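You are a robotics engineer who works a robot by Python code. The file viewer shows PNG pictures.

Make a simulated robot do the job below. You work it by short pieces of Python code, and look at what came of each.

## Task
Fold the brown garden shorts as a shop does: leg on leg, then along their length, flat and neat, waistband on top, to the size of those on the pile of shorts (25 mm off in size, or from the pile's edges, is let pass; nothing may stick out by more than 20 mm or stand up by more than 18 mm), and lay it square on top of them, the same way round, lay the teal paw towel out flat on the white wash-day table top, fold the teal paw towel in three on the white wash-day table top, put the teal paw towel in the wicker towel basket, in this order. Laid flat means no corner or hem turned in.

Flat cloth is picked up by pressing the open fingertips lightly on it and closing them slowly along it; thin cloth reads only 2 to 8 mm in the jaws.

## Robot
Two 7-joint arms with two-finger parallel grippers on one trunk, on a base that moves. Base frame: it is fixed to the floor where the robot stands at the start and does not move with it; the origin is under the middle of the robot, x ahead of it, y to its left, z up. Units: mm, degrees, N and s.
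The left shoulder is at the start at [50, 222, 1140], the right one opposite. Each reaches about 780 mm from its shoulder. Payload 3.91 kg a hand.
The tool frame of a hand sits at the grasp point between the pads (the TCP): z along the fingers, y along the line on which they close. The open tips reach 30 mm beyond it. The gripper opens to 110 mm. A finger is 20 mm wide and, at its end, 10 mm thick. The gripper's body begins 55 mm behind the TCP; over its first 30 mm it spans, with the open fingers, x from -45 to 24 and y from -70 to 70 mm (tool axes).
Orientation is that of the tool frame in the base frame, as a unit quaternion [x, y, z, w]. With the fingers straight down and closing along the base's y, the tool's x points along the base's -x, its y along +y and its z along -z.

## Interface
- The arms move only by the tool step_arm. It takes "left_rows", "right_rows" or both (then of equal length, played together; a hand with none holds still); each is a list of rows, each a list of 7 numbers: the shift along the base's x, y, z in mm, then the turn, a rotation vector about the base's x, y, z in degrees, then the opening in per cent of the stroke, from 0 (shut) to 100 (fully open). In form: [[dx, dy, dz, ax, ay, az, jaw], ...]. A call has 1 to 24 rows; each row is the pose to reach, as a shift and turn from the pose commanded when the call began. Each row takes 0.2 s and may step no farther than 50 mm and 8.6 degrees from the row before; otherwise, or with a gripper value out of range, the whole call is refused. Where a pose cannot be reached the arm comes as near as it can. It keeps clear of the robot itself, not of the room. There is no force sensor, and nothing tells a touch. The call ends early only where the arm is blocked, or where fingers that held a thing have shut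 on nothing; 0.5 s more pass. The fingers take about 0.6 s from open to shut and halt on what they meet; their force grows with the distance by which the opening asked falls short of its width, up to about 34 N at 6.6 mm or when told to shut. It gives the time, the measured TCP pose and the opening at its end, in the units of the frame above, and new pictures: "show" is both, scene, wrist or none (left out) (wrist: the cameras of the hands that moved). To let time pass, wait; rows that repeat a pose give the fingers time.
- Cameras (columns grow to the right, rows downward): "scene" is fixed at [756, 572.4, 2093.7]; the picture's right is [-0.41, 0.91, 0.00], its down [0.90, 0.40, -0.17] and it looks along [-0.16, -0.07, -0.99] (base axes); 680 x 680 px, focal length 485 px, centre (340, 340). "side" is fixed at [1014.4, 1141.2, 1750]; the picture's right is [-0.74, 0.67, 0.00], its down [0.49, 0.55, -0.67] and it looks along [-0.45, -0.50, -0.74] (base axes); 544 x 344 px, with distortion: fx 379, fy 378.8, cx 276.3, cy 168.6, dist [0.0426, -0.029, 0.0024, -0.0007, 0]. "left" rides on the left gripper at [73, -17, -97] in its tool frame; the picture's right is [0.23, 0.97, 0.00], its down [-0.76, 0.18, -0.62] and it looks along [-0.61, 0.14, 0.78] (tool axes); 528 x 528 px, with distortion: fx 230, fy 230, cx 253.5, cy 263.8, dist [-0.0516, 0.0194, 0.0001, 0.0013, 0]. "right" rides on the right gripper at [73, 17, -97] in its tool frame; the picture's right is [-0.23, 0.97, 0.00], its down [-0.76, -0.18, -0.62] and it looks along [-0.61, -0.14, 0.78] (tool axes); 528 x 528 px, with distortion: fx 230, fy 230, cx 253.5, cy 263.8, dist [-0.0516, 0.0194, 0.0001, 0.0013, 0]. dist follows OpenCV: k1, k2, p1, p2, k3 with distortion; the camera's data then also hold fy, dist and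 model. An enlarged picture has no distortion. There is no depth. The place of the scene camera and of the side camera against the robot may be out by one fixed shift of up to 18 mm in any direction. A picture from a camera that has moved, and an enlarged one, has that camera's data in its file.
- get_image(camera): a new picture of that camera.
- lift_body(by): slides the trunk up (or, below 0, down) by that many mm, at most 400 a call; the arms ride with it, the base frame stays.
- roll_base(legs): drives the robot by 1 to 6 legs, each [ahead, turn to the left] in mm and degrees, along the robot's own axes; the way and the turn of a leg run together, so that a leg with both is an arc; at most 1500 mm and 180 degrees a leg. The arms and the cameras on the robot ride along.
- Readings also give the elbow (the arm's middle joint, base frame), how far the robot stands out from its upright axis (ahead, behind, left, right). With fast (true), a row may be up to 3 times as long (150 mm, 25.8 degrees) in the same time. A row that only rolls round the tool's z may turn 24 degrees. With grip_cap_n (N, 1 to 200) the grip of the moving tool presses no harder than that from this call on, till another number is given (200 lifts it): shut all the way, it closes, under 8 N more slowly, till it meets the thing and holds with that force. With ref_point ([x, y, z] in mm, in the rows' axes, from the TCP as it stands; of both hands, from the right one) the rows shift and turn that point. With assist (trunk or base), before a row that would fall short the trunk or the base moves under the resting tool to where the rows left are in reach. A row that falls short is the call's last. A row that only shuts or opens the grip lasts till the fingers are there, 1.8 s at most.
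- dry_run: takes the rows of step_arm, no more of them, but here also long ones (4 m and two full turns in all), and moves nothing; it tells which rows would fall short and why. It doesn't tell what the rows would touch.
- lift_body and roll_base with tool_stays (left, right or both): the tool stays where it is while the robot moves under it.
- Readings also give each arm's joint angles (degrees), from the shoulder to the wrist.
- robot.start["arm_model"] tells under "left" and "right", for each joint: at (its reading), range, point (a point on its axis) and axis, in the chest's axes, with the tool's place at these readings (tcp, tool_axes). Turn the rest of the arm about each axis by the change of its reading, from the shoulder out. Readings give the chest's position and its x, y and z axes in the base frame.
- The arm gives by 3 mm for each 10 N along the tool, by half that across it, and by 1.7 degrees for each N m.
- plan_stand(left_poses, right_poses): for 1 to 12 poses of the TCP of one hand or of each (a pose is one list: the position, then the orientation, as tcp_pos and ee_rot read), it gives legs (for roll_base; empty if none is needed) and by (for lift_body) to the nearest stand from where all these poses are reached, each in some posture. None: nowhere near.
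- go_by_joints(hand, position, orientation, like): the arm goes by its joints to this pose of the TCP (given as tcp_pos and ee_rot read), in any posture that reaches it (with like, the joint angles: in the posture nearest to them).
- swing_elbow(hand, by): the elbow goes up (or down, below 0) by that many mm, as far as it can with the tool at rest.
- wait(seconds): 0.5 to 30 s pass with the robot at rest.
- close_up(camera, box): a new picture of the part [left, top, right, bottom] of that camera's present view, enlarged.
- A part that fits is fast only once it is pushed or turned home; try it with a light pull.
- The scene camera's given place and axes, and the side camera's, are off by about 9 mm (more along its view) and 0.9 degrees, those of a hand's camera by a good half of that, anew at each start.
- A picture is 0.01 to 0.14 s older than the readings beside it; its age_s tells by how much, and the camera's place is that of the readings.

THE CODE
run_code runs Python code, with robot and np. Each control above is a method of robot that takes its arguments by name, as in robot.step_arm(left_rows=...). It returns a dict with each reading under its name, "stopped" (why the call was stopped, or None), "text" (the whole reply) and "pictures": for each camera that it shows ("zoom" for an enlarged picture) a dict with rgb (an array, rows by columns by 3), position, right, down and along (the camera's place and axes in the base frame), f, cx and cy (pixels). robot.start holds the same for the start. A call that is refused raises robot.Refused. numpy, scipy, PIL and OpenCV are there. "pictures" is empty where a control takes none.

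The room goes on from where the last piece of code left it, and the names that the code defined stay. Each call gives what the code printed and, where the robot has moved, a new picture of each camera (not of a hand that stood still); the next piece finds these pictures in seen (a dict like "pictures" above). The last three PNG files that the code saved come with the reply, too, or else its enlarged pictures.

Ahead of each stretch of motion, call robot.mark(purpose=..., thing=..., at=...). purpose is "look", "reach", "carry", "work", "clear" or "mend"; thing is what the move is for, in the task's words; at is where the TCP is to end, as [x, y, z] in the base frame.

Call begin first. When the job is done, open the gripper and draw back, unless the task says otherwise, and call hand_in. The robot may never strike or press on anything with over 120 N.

Request:
begin()

```text
The code runs in /workdir/runs/start0.
clock: 0.0
left_tcp_pos: [273.1, 410.0, 1091.0]
left_ee_rot: [0.0, 1.0, -0.001, 0.0]
left_grip_width: 109.9
left_joint angles: [35.7, 112.8, -18.2, 120.8, 115.9, -96.5, 21.8]
left_elbow: [2.0, 499.0, 1240.0]
right_tcp_pos: [402.5, 30.4, 1053.4]
right_ee_rot: [0.0, 1.0, 0.0, 0.0]
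right_grip_width: 109.9
right_joint angles: [100.8, 8.8, -83.4, 89.0, -79.3, 98.3, -98.4]
right_elbow: [341.0, -248.0, 1198.0]
trunk travel left (down, up): [-382.0, 101.0]
robot x, y, heading: [0.2, -1.3, -0.1]
stands out: [450.0, 290.0, 570.0, 300.0]
chest position: [0.0, 0.0, 1139.7]
chest axes: [[1.0, 0.0, 0.0], [0.0, 1.0, 0.0], [0.0, 0.0, 1.0]]
at 0 s; pictures: scene, right, left, side
```

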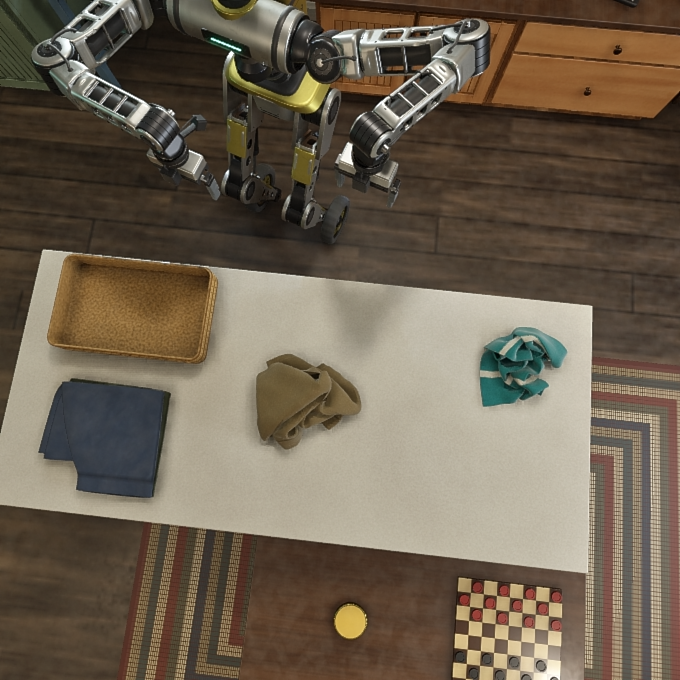

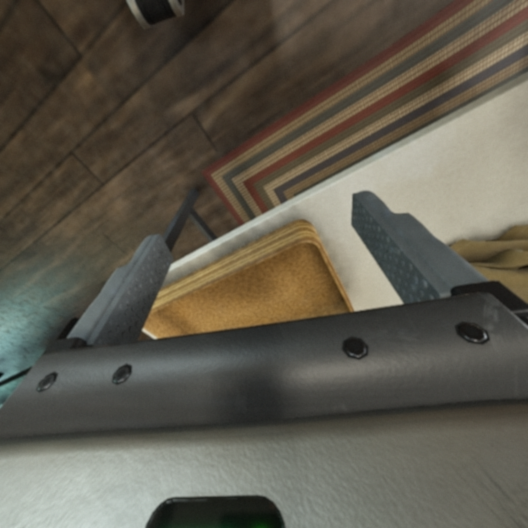

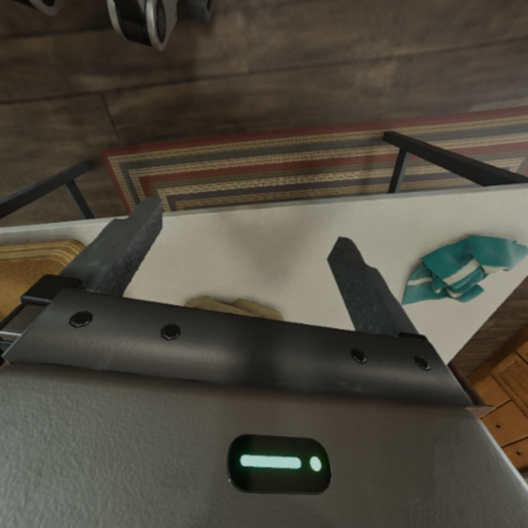

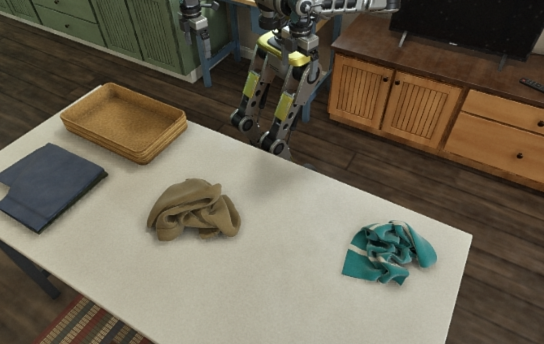

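```python
import numpy as np, cv2, json
from PIL import Image
s=robot.start
for k,v in s.items():
    if k not in('pictures',): print(k, str(v)[:1500])
for k,v in s['pictures'].items():
    print(k,{a:(b if a!='rgb' else b.shape) for a,b in v.items()})
r=robot.close_up(camera='scene',box=[230,320,390,480])
r=robot.close_up(camera='scene',box=[20,350,200,530])
r=robot.close_up(camera='scene',box=[450,300,590,440])
print({a:(b if a!='rgb' else b.shape) for a,b in r['pictures']['zoom'].items()})
```

```text
stopped None
text clock: 0.0
left_tcp_pos: [273.1, 410.0, 1091.0]
left_ee_rot: [0.0, 1.0, -0.001, 0.0]
left_grip_width: 109.9
left_joint angles: [35.7, 112.8, -18.2, 120.8, 115.9, -96.5, 21.8]
left_elbow: [2.0, 499.0, 1240.0]
right_tcp_pos: [402.5, 30.4, 1053.4]
right_ee_rot: [0.0, 1.0, 0.0, 0.0]
right_grip_width: 109.9
right_joint angles: [100.8, 8.8, -83.4, 89.0, -79.3, 98.3, -98.4]
right_elbow: [341.0, -248.0, 1198.0]
trunk travel left (down, up): [-382.0, 101.0]
robot x, y, heading: [0.2, -1.3, -0.1]
stands out: [450.0, 290.0, 570.0, 300.0]
chest position: [0.0, 0.0, 1139.7]
chest axes: [[1.0, 0.0, 0.0], [0.0, 1.0, 0.0], [0.0, 0.0, 1.0]]
clock 0.0
left_tcp_pos [273.1, 410.0, 1091.0]
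left_ee_rot [0.0, 1.0, -0.001, 0.0]
left_grip_width 109.9
left_joint angles [35.7, 112.8, -18.2, 120.8, 115.9, -96.5, 21.8]
left_elbow [2.0, 499.0, 1240.0]
right_tcp_pos [402.5, 30.4, 1053.4]
right_ee_rot [0.0, 1.0, 0.0, 0.0]
right_grip_width 109.9
right_joint angles [100.8, 8.8, -83.4, 89.0, -79.3, 98.3, -98.4]
right_elbow [341.0, -248.0, 1198.0]
trunk travel left (down, up) [-382.0, 101.0]
robot x, y, heading [0.2, -1.3, -0.1]
stands out [450.0, 290.0, 570.0, 300.0]
chest position [0.0, 0.0, 1139.7]
chest axes [[1.0, 0.0, 0.0], [0.0, 1.0, 0.0], [0.0, 0.0, 1.0]]
arm_model {'left': {'at': [35.67, 112.79, -18.25, 120.79, 115.94, -96.49, 21.75], 'range': [[-66.0, 170.0], [-23.0, 147.0], [-147.0, 147.0], [2.0, 144.0], [-164.0, 164.0], [-115.0, 115.0], [-172.0, 172.0]], 'point': [[50.0, 157.8, 0.0], [50.0, 222.2, 0.0], [29.8, 304.6, 28.1], [1.6, 499.0, 100.0], [92.4, 482.2, 119.1], [273.2, 410.2, 141.3], [273.1, 410.2, 86.3]], 'axis': [[0.0, -1.0, 0.0], [0.8124, 0.0, 0.5831], [0.2259, -0.9219, -0.3147], [0.2562, 0.3679, -0.8939], [-0.923, 0.3677, -0.1132], [-0.3702, -0.929, 0.001], [0.0001, 0.001, 1.0]], 'slides': [False, False, False, False, False, False, False], 'tcp': [273.1, 410.0, -48.7], 'tool_axes': [[-1.0, -0.0005, 0.0001], [-0.0005, 1.0, -0.001], [-0.0001, -0.001, -1.0]]}, 'right': {'at': [100.85, 8.83, -83.37, 89.03, -79.34, 98.32, -98.36], 'range': [[-66.0, 170.0], [-23.0, 147.0], [-147.0, 147.0], [2.0, 144.0], [-164.0, 164.0], [-115.0, 115.0], [-172.0, 172.0]], 'point': [[50.0, -157.8, 0.0], [50.0, -222.2, 0.0], [136.6, -235.9, 16.6], [341.4, -248.3, 58.2], [374.1, -161.5, 75.2], [402.4, 30.2, 103.7], [402.4, 30.2, 48.7]], 'axis': [[0.0, -1.0, 0.0], [0.1882, 0.0, -0.9821], [0.9705, -0.1535, 0.186], [-0.2043, -0.1141, 0.9722], [0.1445, 0.9788, 0.1453], [-0.9893, 0.1461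, -0.0005], [0.0006, 0.0006, -1.0]], 'slides': [False, False, False, False, False, False, False], 'tcp': [402.5, 30.3, -86.3], 'tool_axes': [[-1.0, 0.0007, -0.0006], [0.0007, 1.0, 0.0006], [0.0006, 0.0006, -1.0]]}}
scene {'position': array([ 756. ,  572.4, 2093.7]), 'right': array([-0.4072,  0.9133,  0.    ]), 'down': array([ 0.8997,  0.4011, -0.1722]), 'along': array([-0.1572, -0.0701, -0.9851]), 'f': 484.9, 'cx': 340.0, 'cy': 340.0, 'age_s': 0.101, 'rgb': (680, 680, 3)}
right {'position': array([ 329. ,   47.9, 1149.7]), 'right': array([2.278e-01, 9.737e-01, 8.000e-04]), 'down': array([ 0.7605, -0.1785,  0.6243]), 'along': array([ 0.608 , -0.1417, -0.7812]), 'f': 230.0, 'cx': 253.5, 'cy': 263.8, 'fy': 230.0, 'dist': array([-0.0516,  0.0194,  0.0001,  0.0013,  0.    ]), 'model': 'radial', 'age_s': 0.113, 'rgb': (528, 528, 3)}
left {'position': array([ 198.9,  393.4, 1188.1]), 'right': array([-0.2277,  0.9737, -0.0014]), 'down': array([0.761 , 0.1788, 0.6236]), 'along': array([ 0.6075,  0.1409, -0.7818]), 'f': 230.0, 'cx': 253.5, 'cy': 263.8, 'fy': 230.0, 'dist': array([-0.0516,  0.0194,  0.0001,  0.0013,  0.    ]), 'model': 'radial', 'age_s': 0.122, 'rgb': (528, 528, 3)}
side {'position': array([1014.4, 1141.2, 1750. ]), 'right': array([-0.7432,  0.6691,  0.    ]), 'down': array([ 0.494 ,  0.5486, -0.6745]), 'along': array([-0.4513, -0.5013, -0.7382]), 'f': 379.0, 'cx': 276.3, 'cy': 168.6, 'fy': 378.8, 'dist': array([ 0.0426, -0.029 ,  0.0024, -0.0007,  0.    ]), 'model': 'radial', 'age_s': 0.099, 'rgb': (344, 544, 3)}
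{'position': array([ 756. ,  572.4, 2093.7]), 'right': array([-0.4072,  0.9133,  0.    ]), 'down': array([ 0.8997,  0.4011, -0.1722]), 'along': array([-0.1572, -0.0701, -0.9851]), 'f': 2355.1, 'cx': -534.3, 'cy': 194.3, 'age_s': 0.101, 'rgb': (680, 680, 3)}
at 0 s; pictures: 002_zoom.png, 003_zoom.png, 004_zoom.png
```

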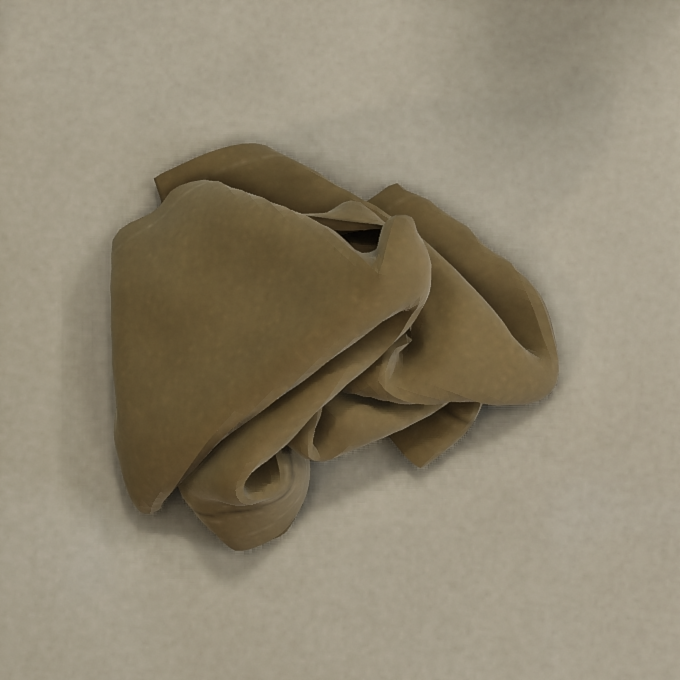

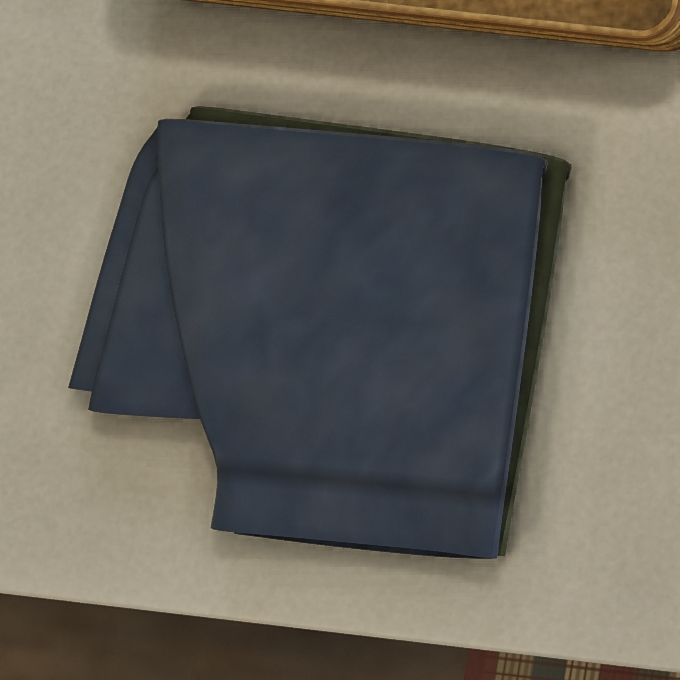

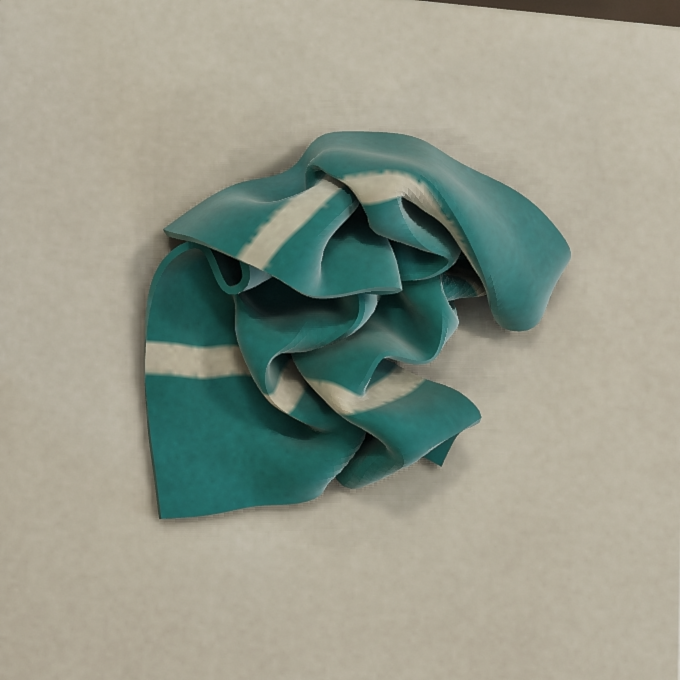

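```python
P0=dict(s['pictures'])
def ray(c,u,v):
    if 'dist' in c:
        K=np.array([[c['f'],0,c['cx']],[0,c.get('fy',c['f']),c['cy']],[0,0,1.]])
        x,y=cv2.undistortPoints(np.array([[[u,v]]],float),K,np.array(c['dist']))[0,0]
    else:
        x,y=(u-c['cx'])/c['f'],(v-c['cy'])/c['f']
    d=np.array(c['along'])+x*np.array(c['right'])+y*np.array(c['down'])
    return np.array(c['position'],float),d/np.linalg.norm(d)
def onz(c,u,v,z):
    p,d=ray(c,u,v); return p+d*(z-p[2])/d[2]
def tri(*obs):
    A=np.zeros((3,3));b=np.zeros(3);R=[]
    for c,u,v in obs:
        p,d=ray(c,u,v);M=np.eye(3)-np.outer(d,d);A+=M;b+=M@p;R.append((p,M))
    X=np.linalg.solve(A,b)
    return X.round(1),[round(float(np.linalg.norm(M@(X-p))),1) for p,M in R]
def proj(c,X):
    X=np.atleast_2d(X)-np.array(c['position'])
    Q=np.stack([X@np.array(c['right']),X@np.array(c['down']),X@np.array(c['along'])],1)
    x=Q[:,0]/Q[:,2];y=Q[:,1]/Q[:,2]
    if 'dist' in c:
        k1,k2,p1,p2,k3=c['dist'];r2=x*x+y*y;g=1+k1*r2+k2*r2*r2+k3*r2**3
        x,y=x*g+2*p1*x*y+p2*(r2+2*x*x),y*g+p1*(r2+2*y*y)+2*p2*x*y
    return np.stack([c['f']*x+c['cx'],c.get('fy',c['f'])*y+c['cy']],1)
def zoom(cam,box):
    return robot.close_up(camera=cam,box=list(box))['pictures']['zoom']
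Zs1=zoom('side',[135,160,255,260])
Zs2=zoom('side',[0,130,120,240])
Zs3=zoom('side',[325,195,485,295])
sc=P0['scene'];sd=P0['side']
print(tri((sc,592.5,305.5),(sd,472,235)))
print(tri((sc,483,406),(sd,342,274)))
print(tri((sc,153,497),(sd,38,233)))
```

```text
(array([ 182.4, 1071.3,  800.2]), [2.9, 2.9])
(array([556.7, 899.3, 794.5]), [0.1, 0.1])
(array([1120. ,  205.5,  785.7]), [1.9, 1.9])
at 0 s; pictures: 005_zoom.png, 006_zoom.png, 007_zoom.png
```

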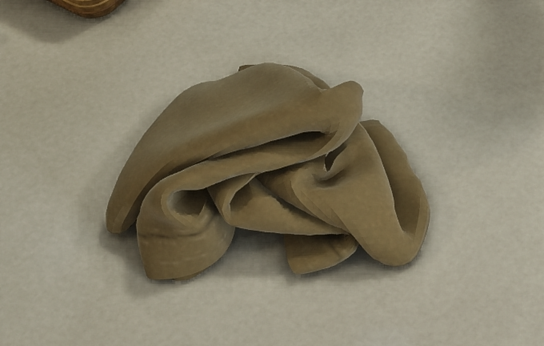

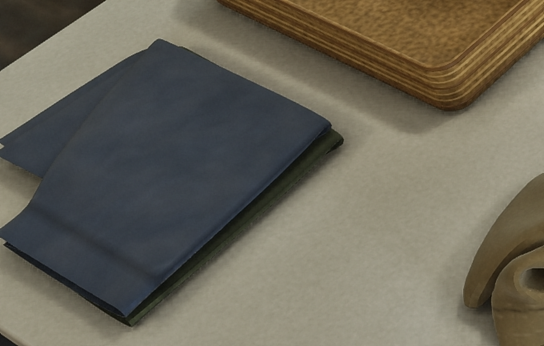

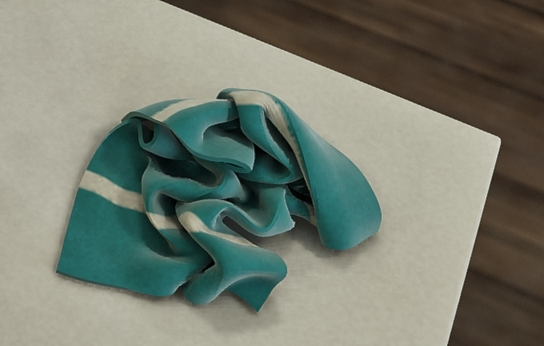

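```python
for n,(u,v) in dict(nearL=(592.5,305.5),farL=(587.5,572),nearR=(43,249.5),far0=(0,505),edgeR=(0,432)).items():
    print(n,onz(sc,u,v,790).round())
print('basket',[onz(sc,u,v,860).round() for u,v in[(66,253),(218,267),(205,364),(46,345)]])
print('shorts',onz(sc,305,400,820).round(),'towel',onz(sc,520,365,810).round())
L=P0['left'];R=P0['right']
print(tri((sc,483,406),(sd,342,274),(L,402,304)))
print(tri((sc,483,406),(L,402,304)),tri((sd,342,274),(L,402,304)))
zl=zoom('left',[380,200,528,348])
zr=zoom('right',[130,170,400,440])
zb=zoom('scene',[30,220,240,430])
```

```text
nearL [ 175. 1078.  790.]
farL [ 836. 1290.  790.]
nearR [ 652. -391.  790.]
far0 [1299. -145.  790.]
edgeR [1139. -240.  790.]
basket [array([ 642., -279.,  860.]), array([511., 109., 860.]), array([757., 194., 860.]), array([ 880., -202.,  860.])]
shorts [735. 463. 820.] towel [418. 946. 810.]
(array([555.8, 895.9, 781.7]), [6.5, 4.7, 9.3])
(array([559. , 898.1, 777.1]), [7.3, 7.3]) (array([555.2, 891.7, 780.6]), [6.4, 6.4])
at 0 s; pictures: 008_zoom.png, 009_zoom.png, 010_zoom.png
```

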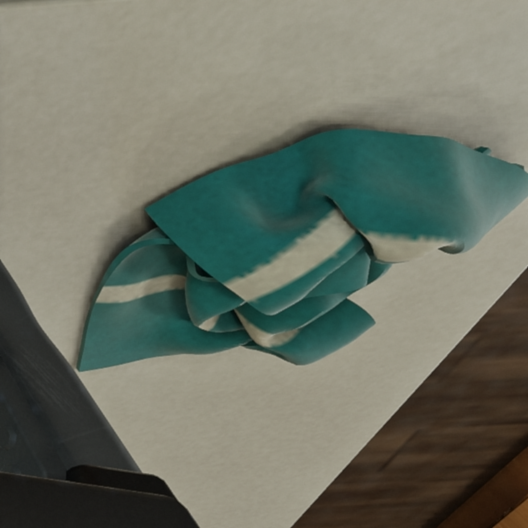

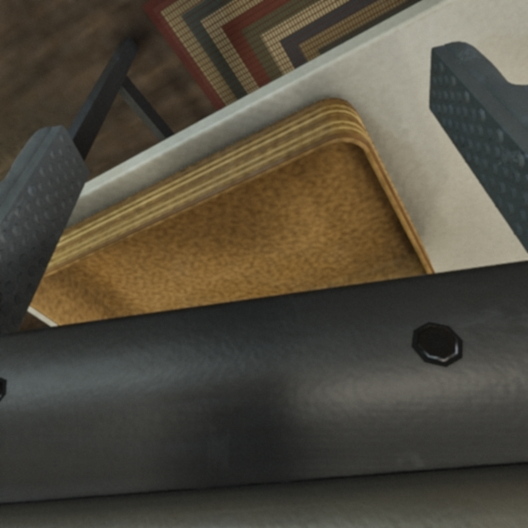

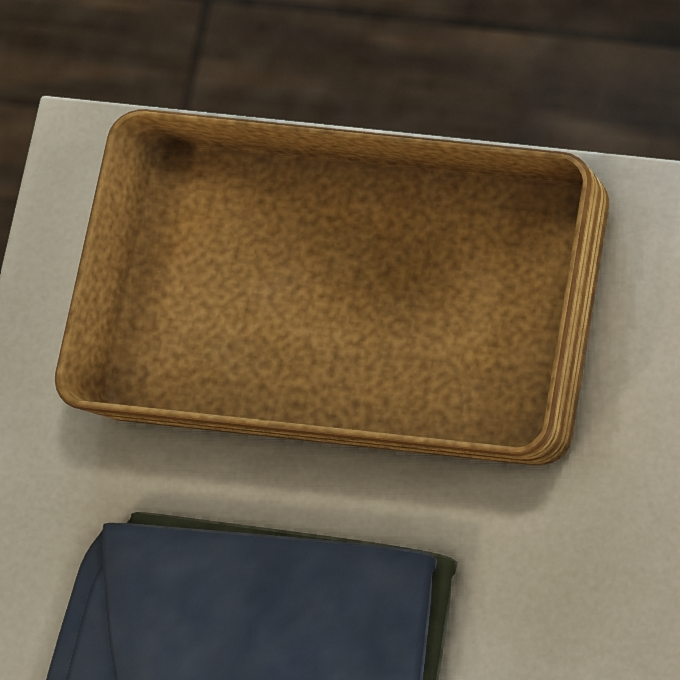

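```python
def enh(c,name,lo=1,hi=99.5,scale=1):
    a=c['rgb'].astype(float)
    l,h=np.percentile(a,[lo,hi]); a=np.clip((a-l)/(h-l),0,1)**0.8*255
    im=Image.fromarray(a.astype(np.uint8))
    if scale!=1: im=im.resize((int(im.width*scale),int(im.height*scale)),Image.LANCZOS)
    im.save(name)
Z1=zoom('scene',[250,343,364,457]); enh(Z1,'a.png',scale=1.5)
Z2=zoom('side',[142,174,246,246]); enh(Z2,'b.png',scale=2)
Z3=zoom('left',[175,270,295,350]); enh(Z3,'c.png',scale=1.5)
```

```text
at 0 s; pictures: a.png, b.png, c.png
```

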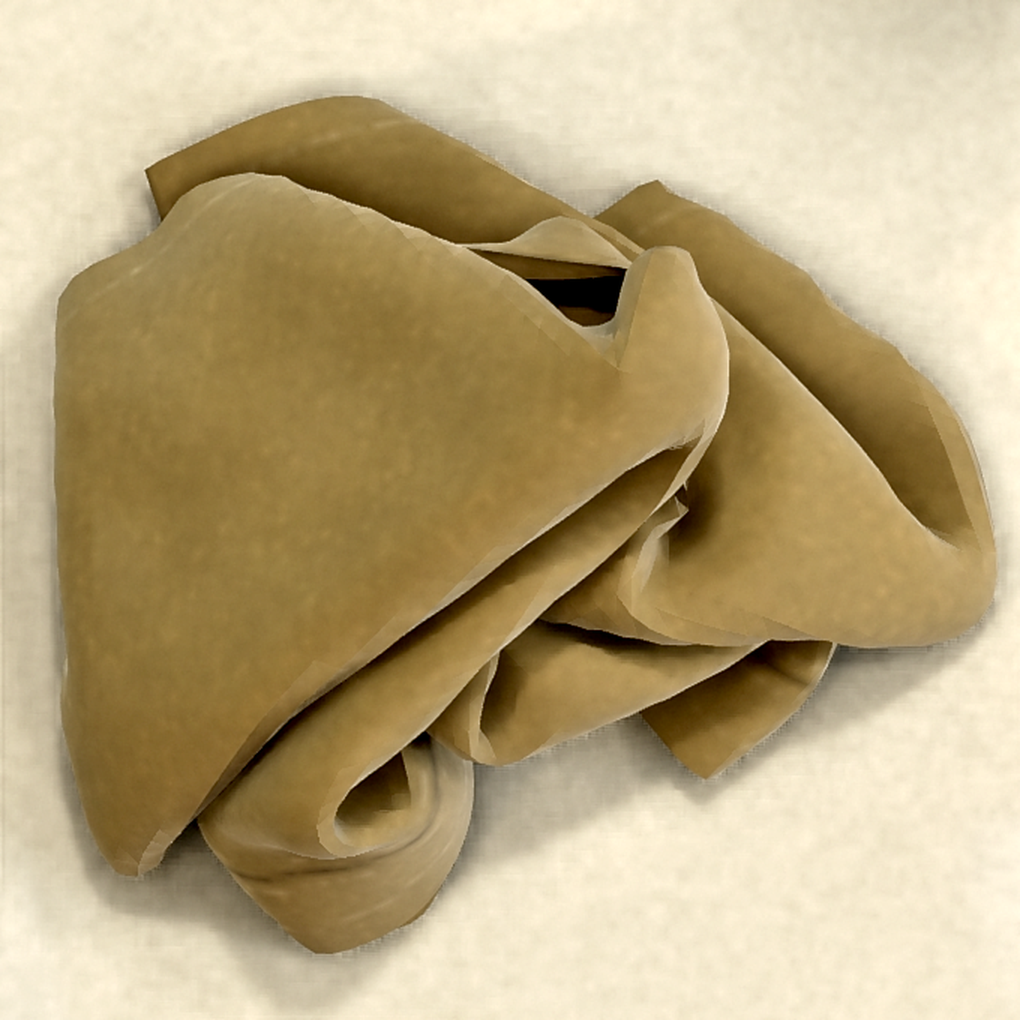

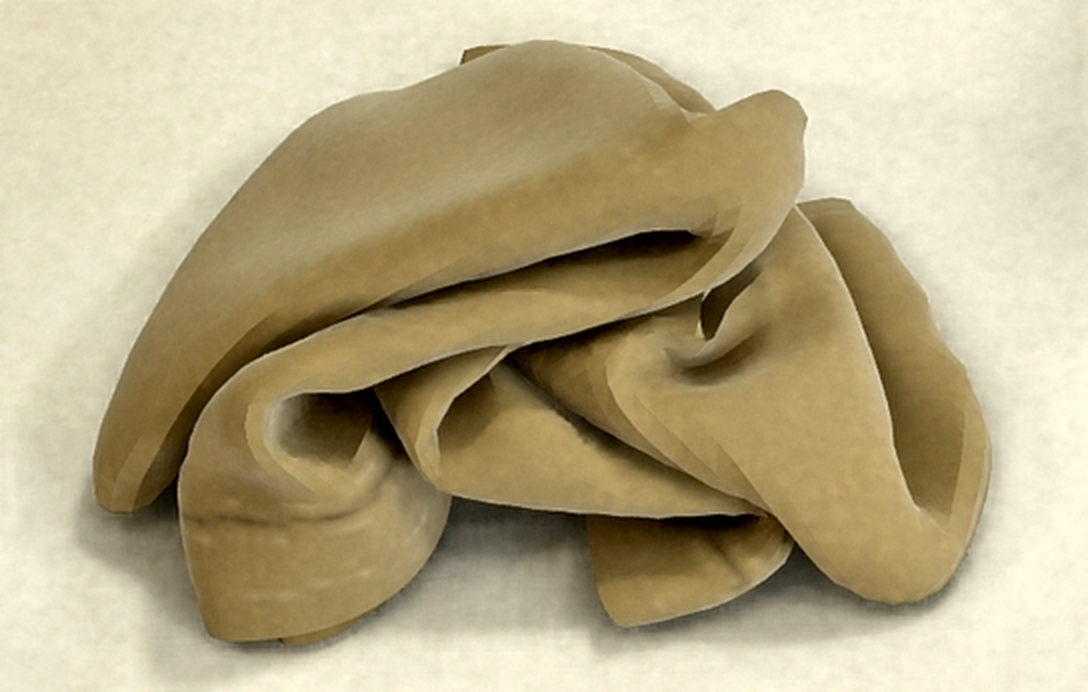

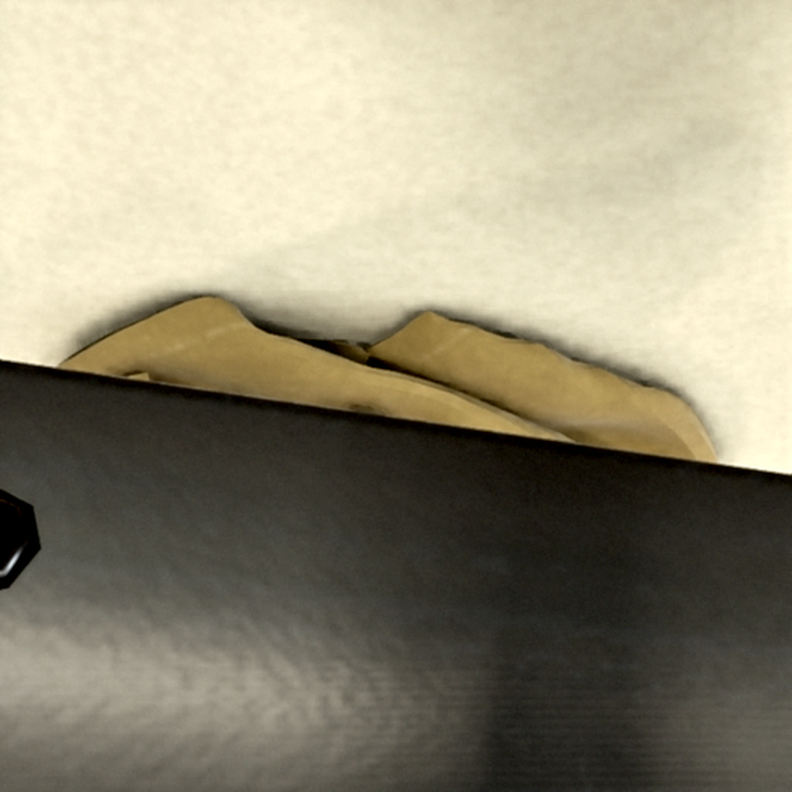

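```python
from PIL import ImageDraw
from scipy.spatial.transform import Rotation as Rot
def mark(c,pts,name,scale=1.5,col=(255,0,0)):
    im=Image.fromarray(c['rgb']).resize((int(c['rgb'].shape[1]*scale),int(c['rgb'].shape[0]*scale)),Image.LANCZOS)
    d=ImageDraw.Draw(im)
    for i,(u,v) in enumerate(proj(c,np.array(pts,float))*scale):
        d.ellipse([u-2,v-2,u+2,v+2],fill=col)
    im.save(name)
def tipcorners(p,q,w):
    Rm=Rot.from_quat(q).as_matrix()
    return [np.array(p)+Rm@np.array([x,sg*(w/2+t),30]) for sg in(-1,1) for x in(-10,10) for t in(0,10)]
tl=tipcorners(s['left_tcp_pos'],s['left_ee_rot'],110); tr=tipcorners(s['right_tcp_pos'],s['right_ee_rot'],110)
Zl=zoom('scene',[310,110,424,224]); mark(Zl,tl,'a.png')
Zr=zoom('scene',[130,110,244,224]); mark(Zr,tr,'b.png')
Zk=zoom('side',[160,0,400,160]); mark(Zk,tr+[[x,0,z] for x in(0,100,200) for z in (0,800,900)],'c.png',2)
```

```text
at 0 s; pictures: a.png, b.png, c.png
```

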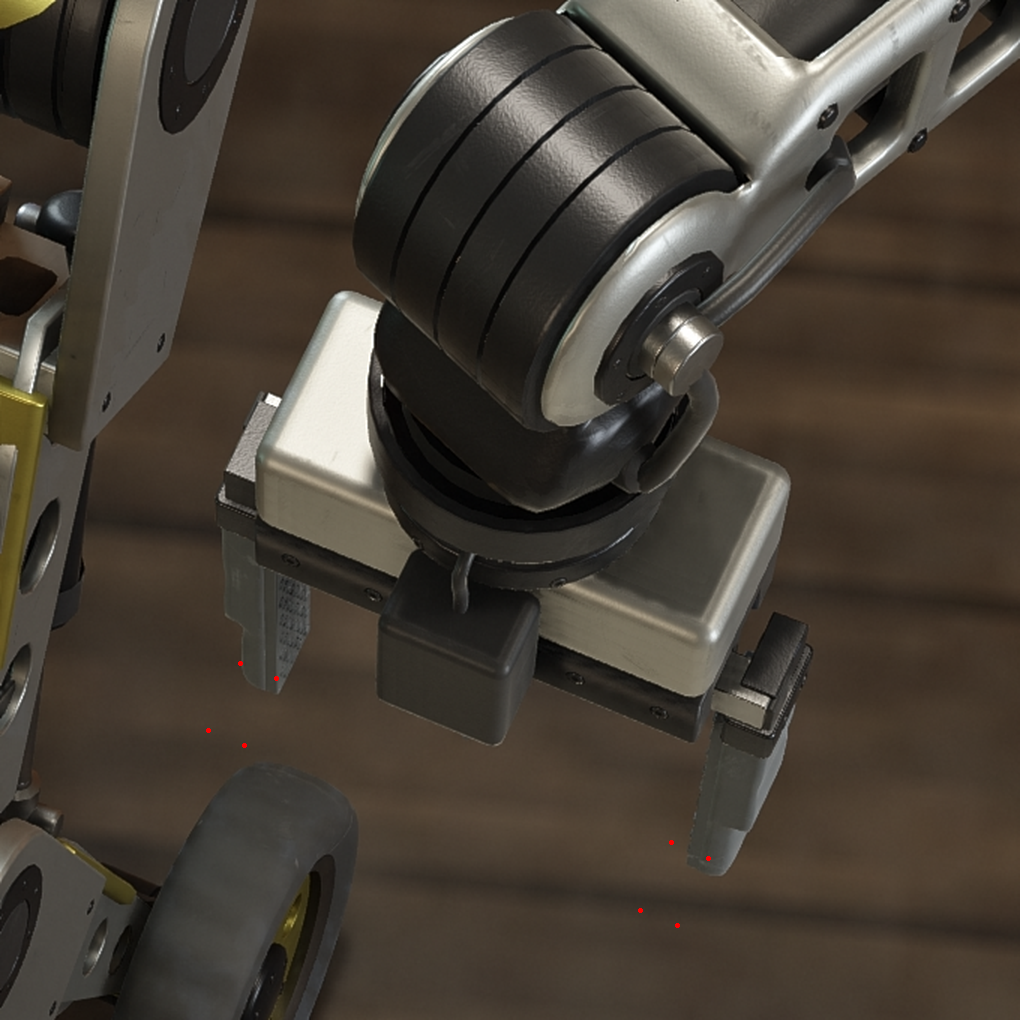

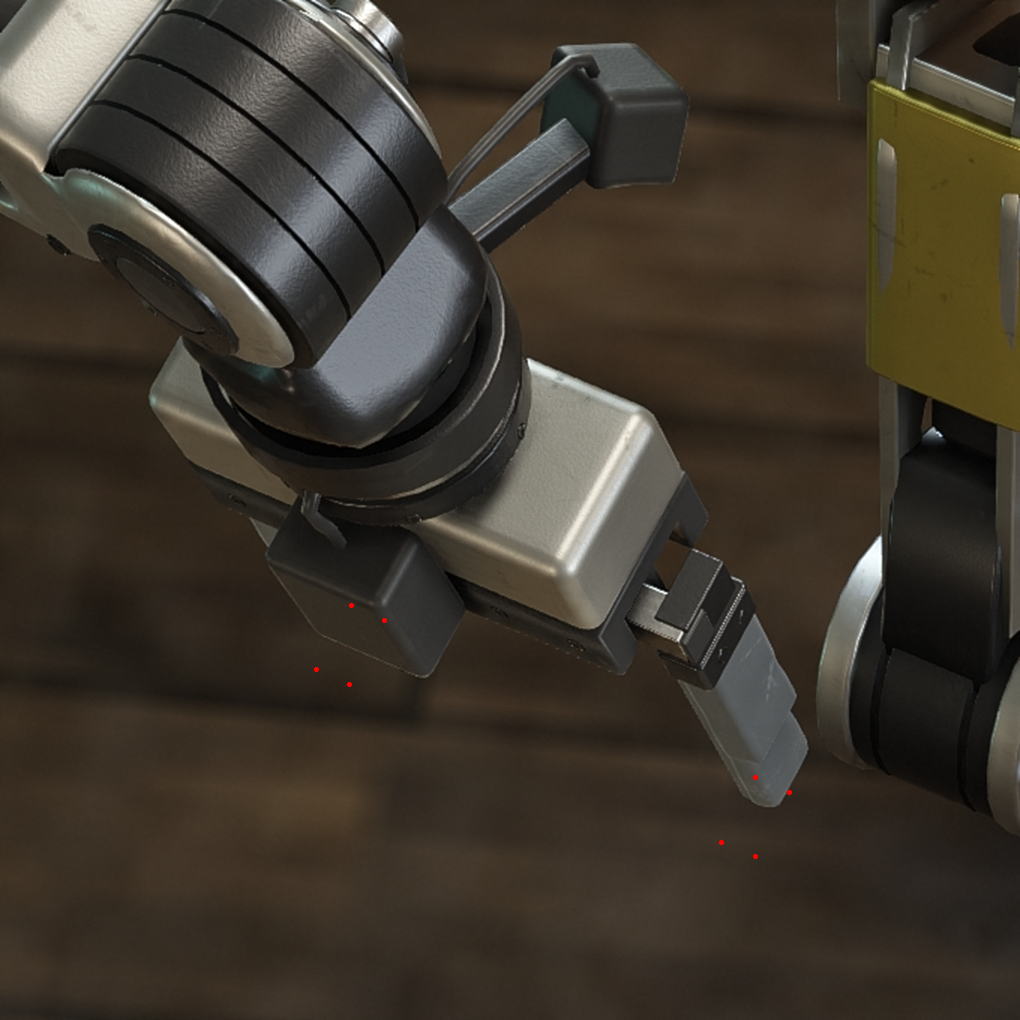

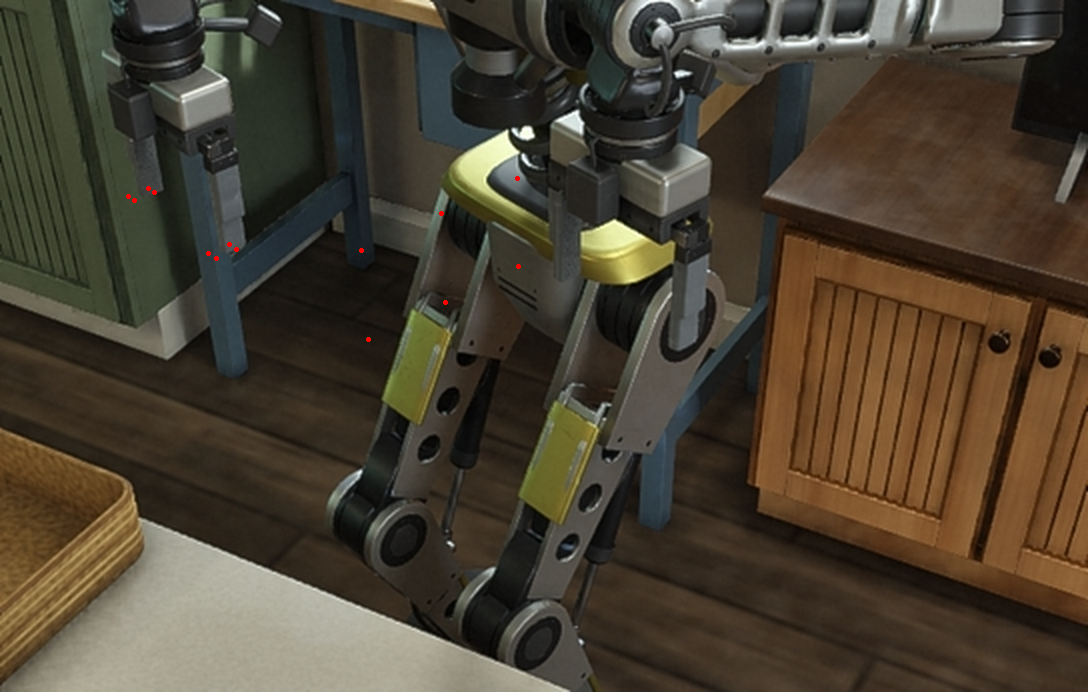

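```python
Zleg=zoom('scene',[190,30,410,250]); mark(Zleg,[[0,0,0]],'a.png')
Zt=zoom('left',[40,110,528,260]); mark(Zt,[[0,0,0]],'b.png',2)
Zq=zoom('side',[0,60,200,200]); mark(Zq,[[0,0,0]],'c.png',2)
```

```text
at 0 s; pictures: a.png, b.png, c.png
```

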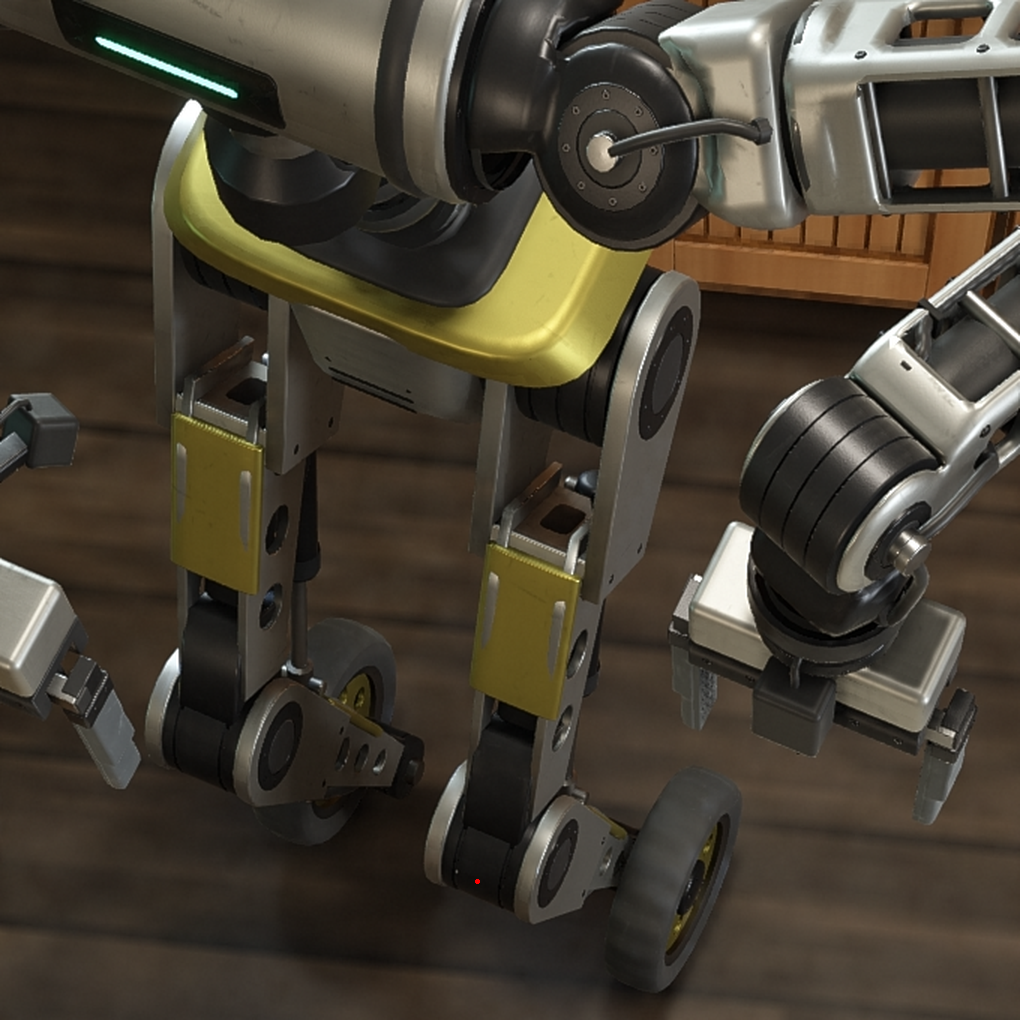

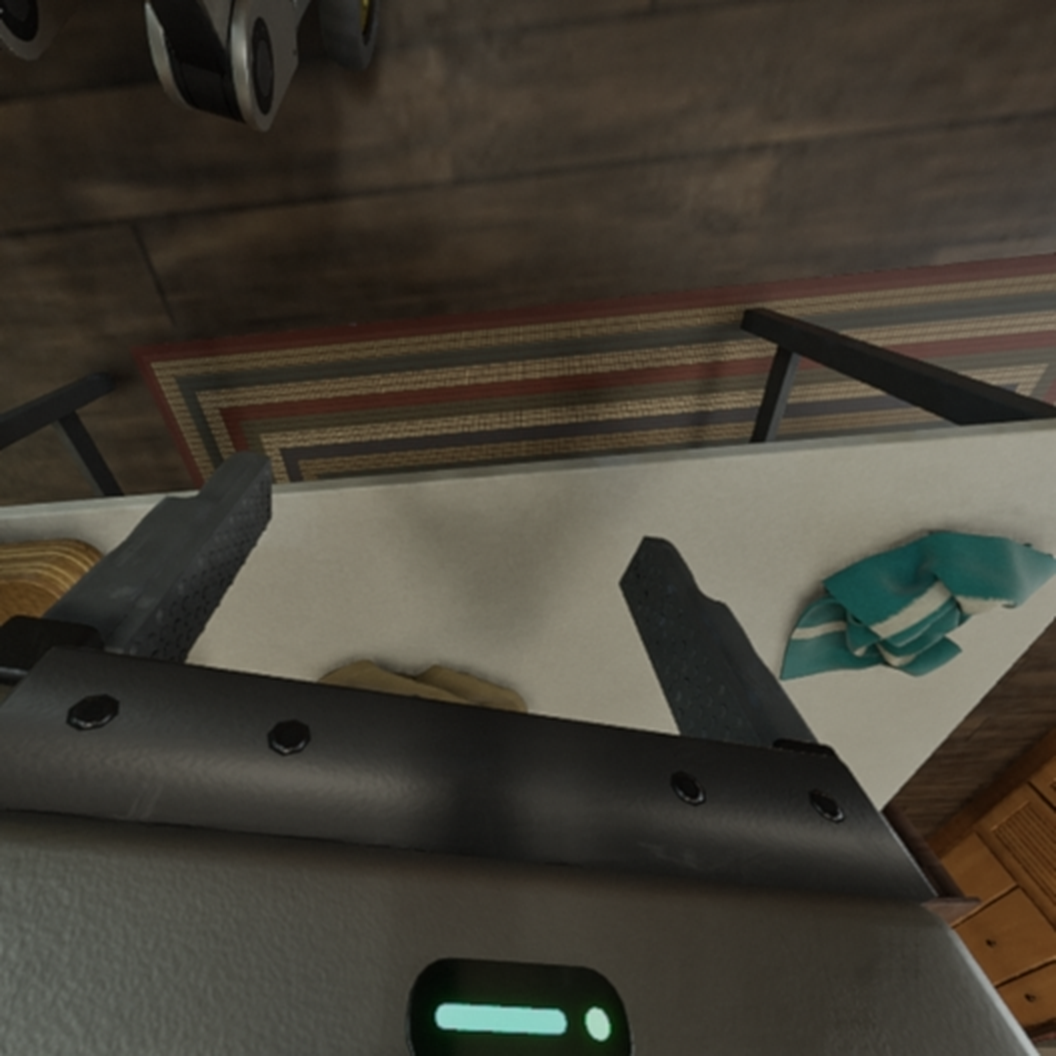

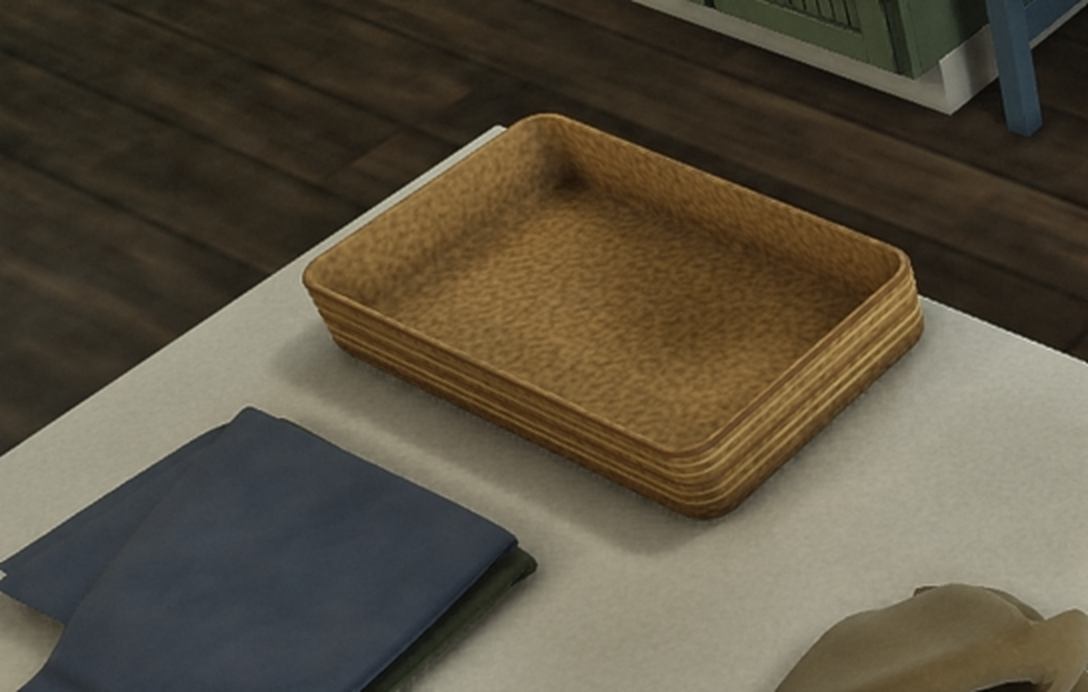

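```python
from scipy.optimize import least_squares
Zpile=zoom('scene',[20,350,200,530]); Ztw=zoom('scene',[450,300,590,440]); Zc=zoom('scene',[540,260,654,374])
CORR={k:np.zeros(6) for k in('scene','side','left','right')}
def fix(c,name,x=None):
    x=CORR[name] if x is None else x
    M=np.stack([c['right'],c['down'],c['along']],1).astype(float)
    U,_,Vt=np.linalg.svd(M);M=U@Vt
    o=dict(c);o['position']=np.array(c['position'])+M@x[:3]
    M2=M@Rot.from_rotvec(np.radians(x[3:])).as_matrix()
    o['right'],o['down'],o['along']=M2.T
    return o
OBS=[] # (cam,pic,u,v,id)
def ob(id,*l):
    for cam,pic,u,v,k in l: OBS.append((cam,{a:b for a,b in pic.items() if a!='rgb'},u/k,v/k,id))
KNOWN={}
ob('pFL',('scene',Zpile,159,120,1),('side',Zs2,159,40,1))
ob('pWR',('scene',Zpile,497,557,1),('side',Zs2,126,316,1))
ob('pG',('scene',Zpile,505,555,1),('side',Zs2,130,325,1))
ob('tA',('scene',Ztw,160,518,1),('side',Zs3,56,272,1),('left',zl,80,371,1))
ob('tB',('scene',Ztw,165,231,1),('side',Zs3,121,121,1),('left',zl,146,208,1))
ob('tC',('scene',Ztw,442,466,1),('side',Zs3,258,312,1))
ob('sW',('scene',Z1,708,779,1.5),('side',Z2,618,626,2))
ob('sH',('scene',Z1,146,170,1.5),('side',Z2,464,49,2))
ob('sH2',('scene',Z1,658,180,1.5),('left',Z3,430,311,1.5))
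ob('TNR',('scene',zb,41,96,1),('side',Zq,497,125,2))
ob('kneeL',('scene',Zleg,558,862,1.5),('side',Zk,540,638,2),('left',Zt,262,70,2))
ob('kneeR',('scene',Zleg,280,745,1.5),('side',Zk,401,541,2))
def toolpt(r,h,v): return np.array(r[h+'_tcp_pos'])+Rot.from_quat(r[h+'_ee_rot']).apply(v)
KNOWN['l1']=toolpt(s,'left',[-6,-60,30]);KNOWN['l2']=toolpt(s,'left',[-6,60,30]);KNOWN['r2']=toolpt(s,'right',[-6,60,30])
ob('l1',('scene',Zl,262,690,1.5));ob('l2',('scene',Zl,706,873,1.5));ob('r2',('scene',Zr,763,803,1.5))
KNOWN['l2o']=toolpt(s,'left',[0,64,30]);KNOWN['r2o']=toolpt(s,'right',[0,64,30])
ob('l2o',('side',Zk,685,346,2));ob('r2o',('side',Zk,233,252,2))
mark(Zc,[[0,0,0]],'a.png')
Zk2=zoom('side',[180,20,270,77]); mark(Zk2,tr,'b.png',2)
Zk3=zoom('side',[255,30,345,87]); mark(Zk3,tl,'c.png',2)
```

```text
at 0 s; pictures: a.png, b.png, c.png
```

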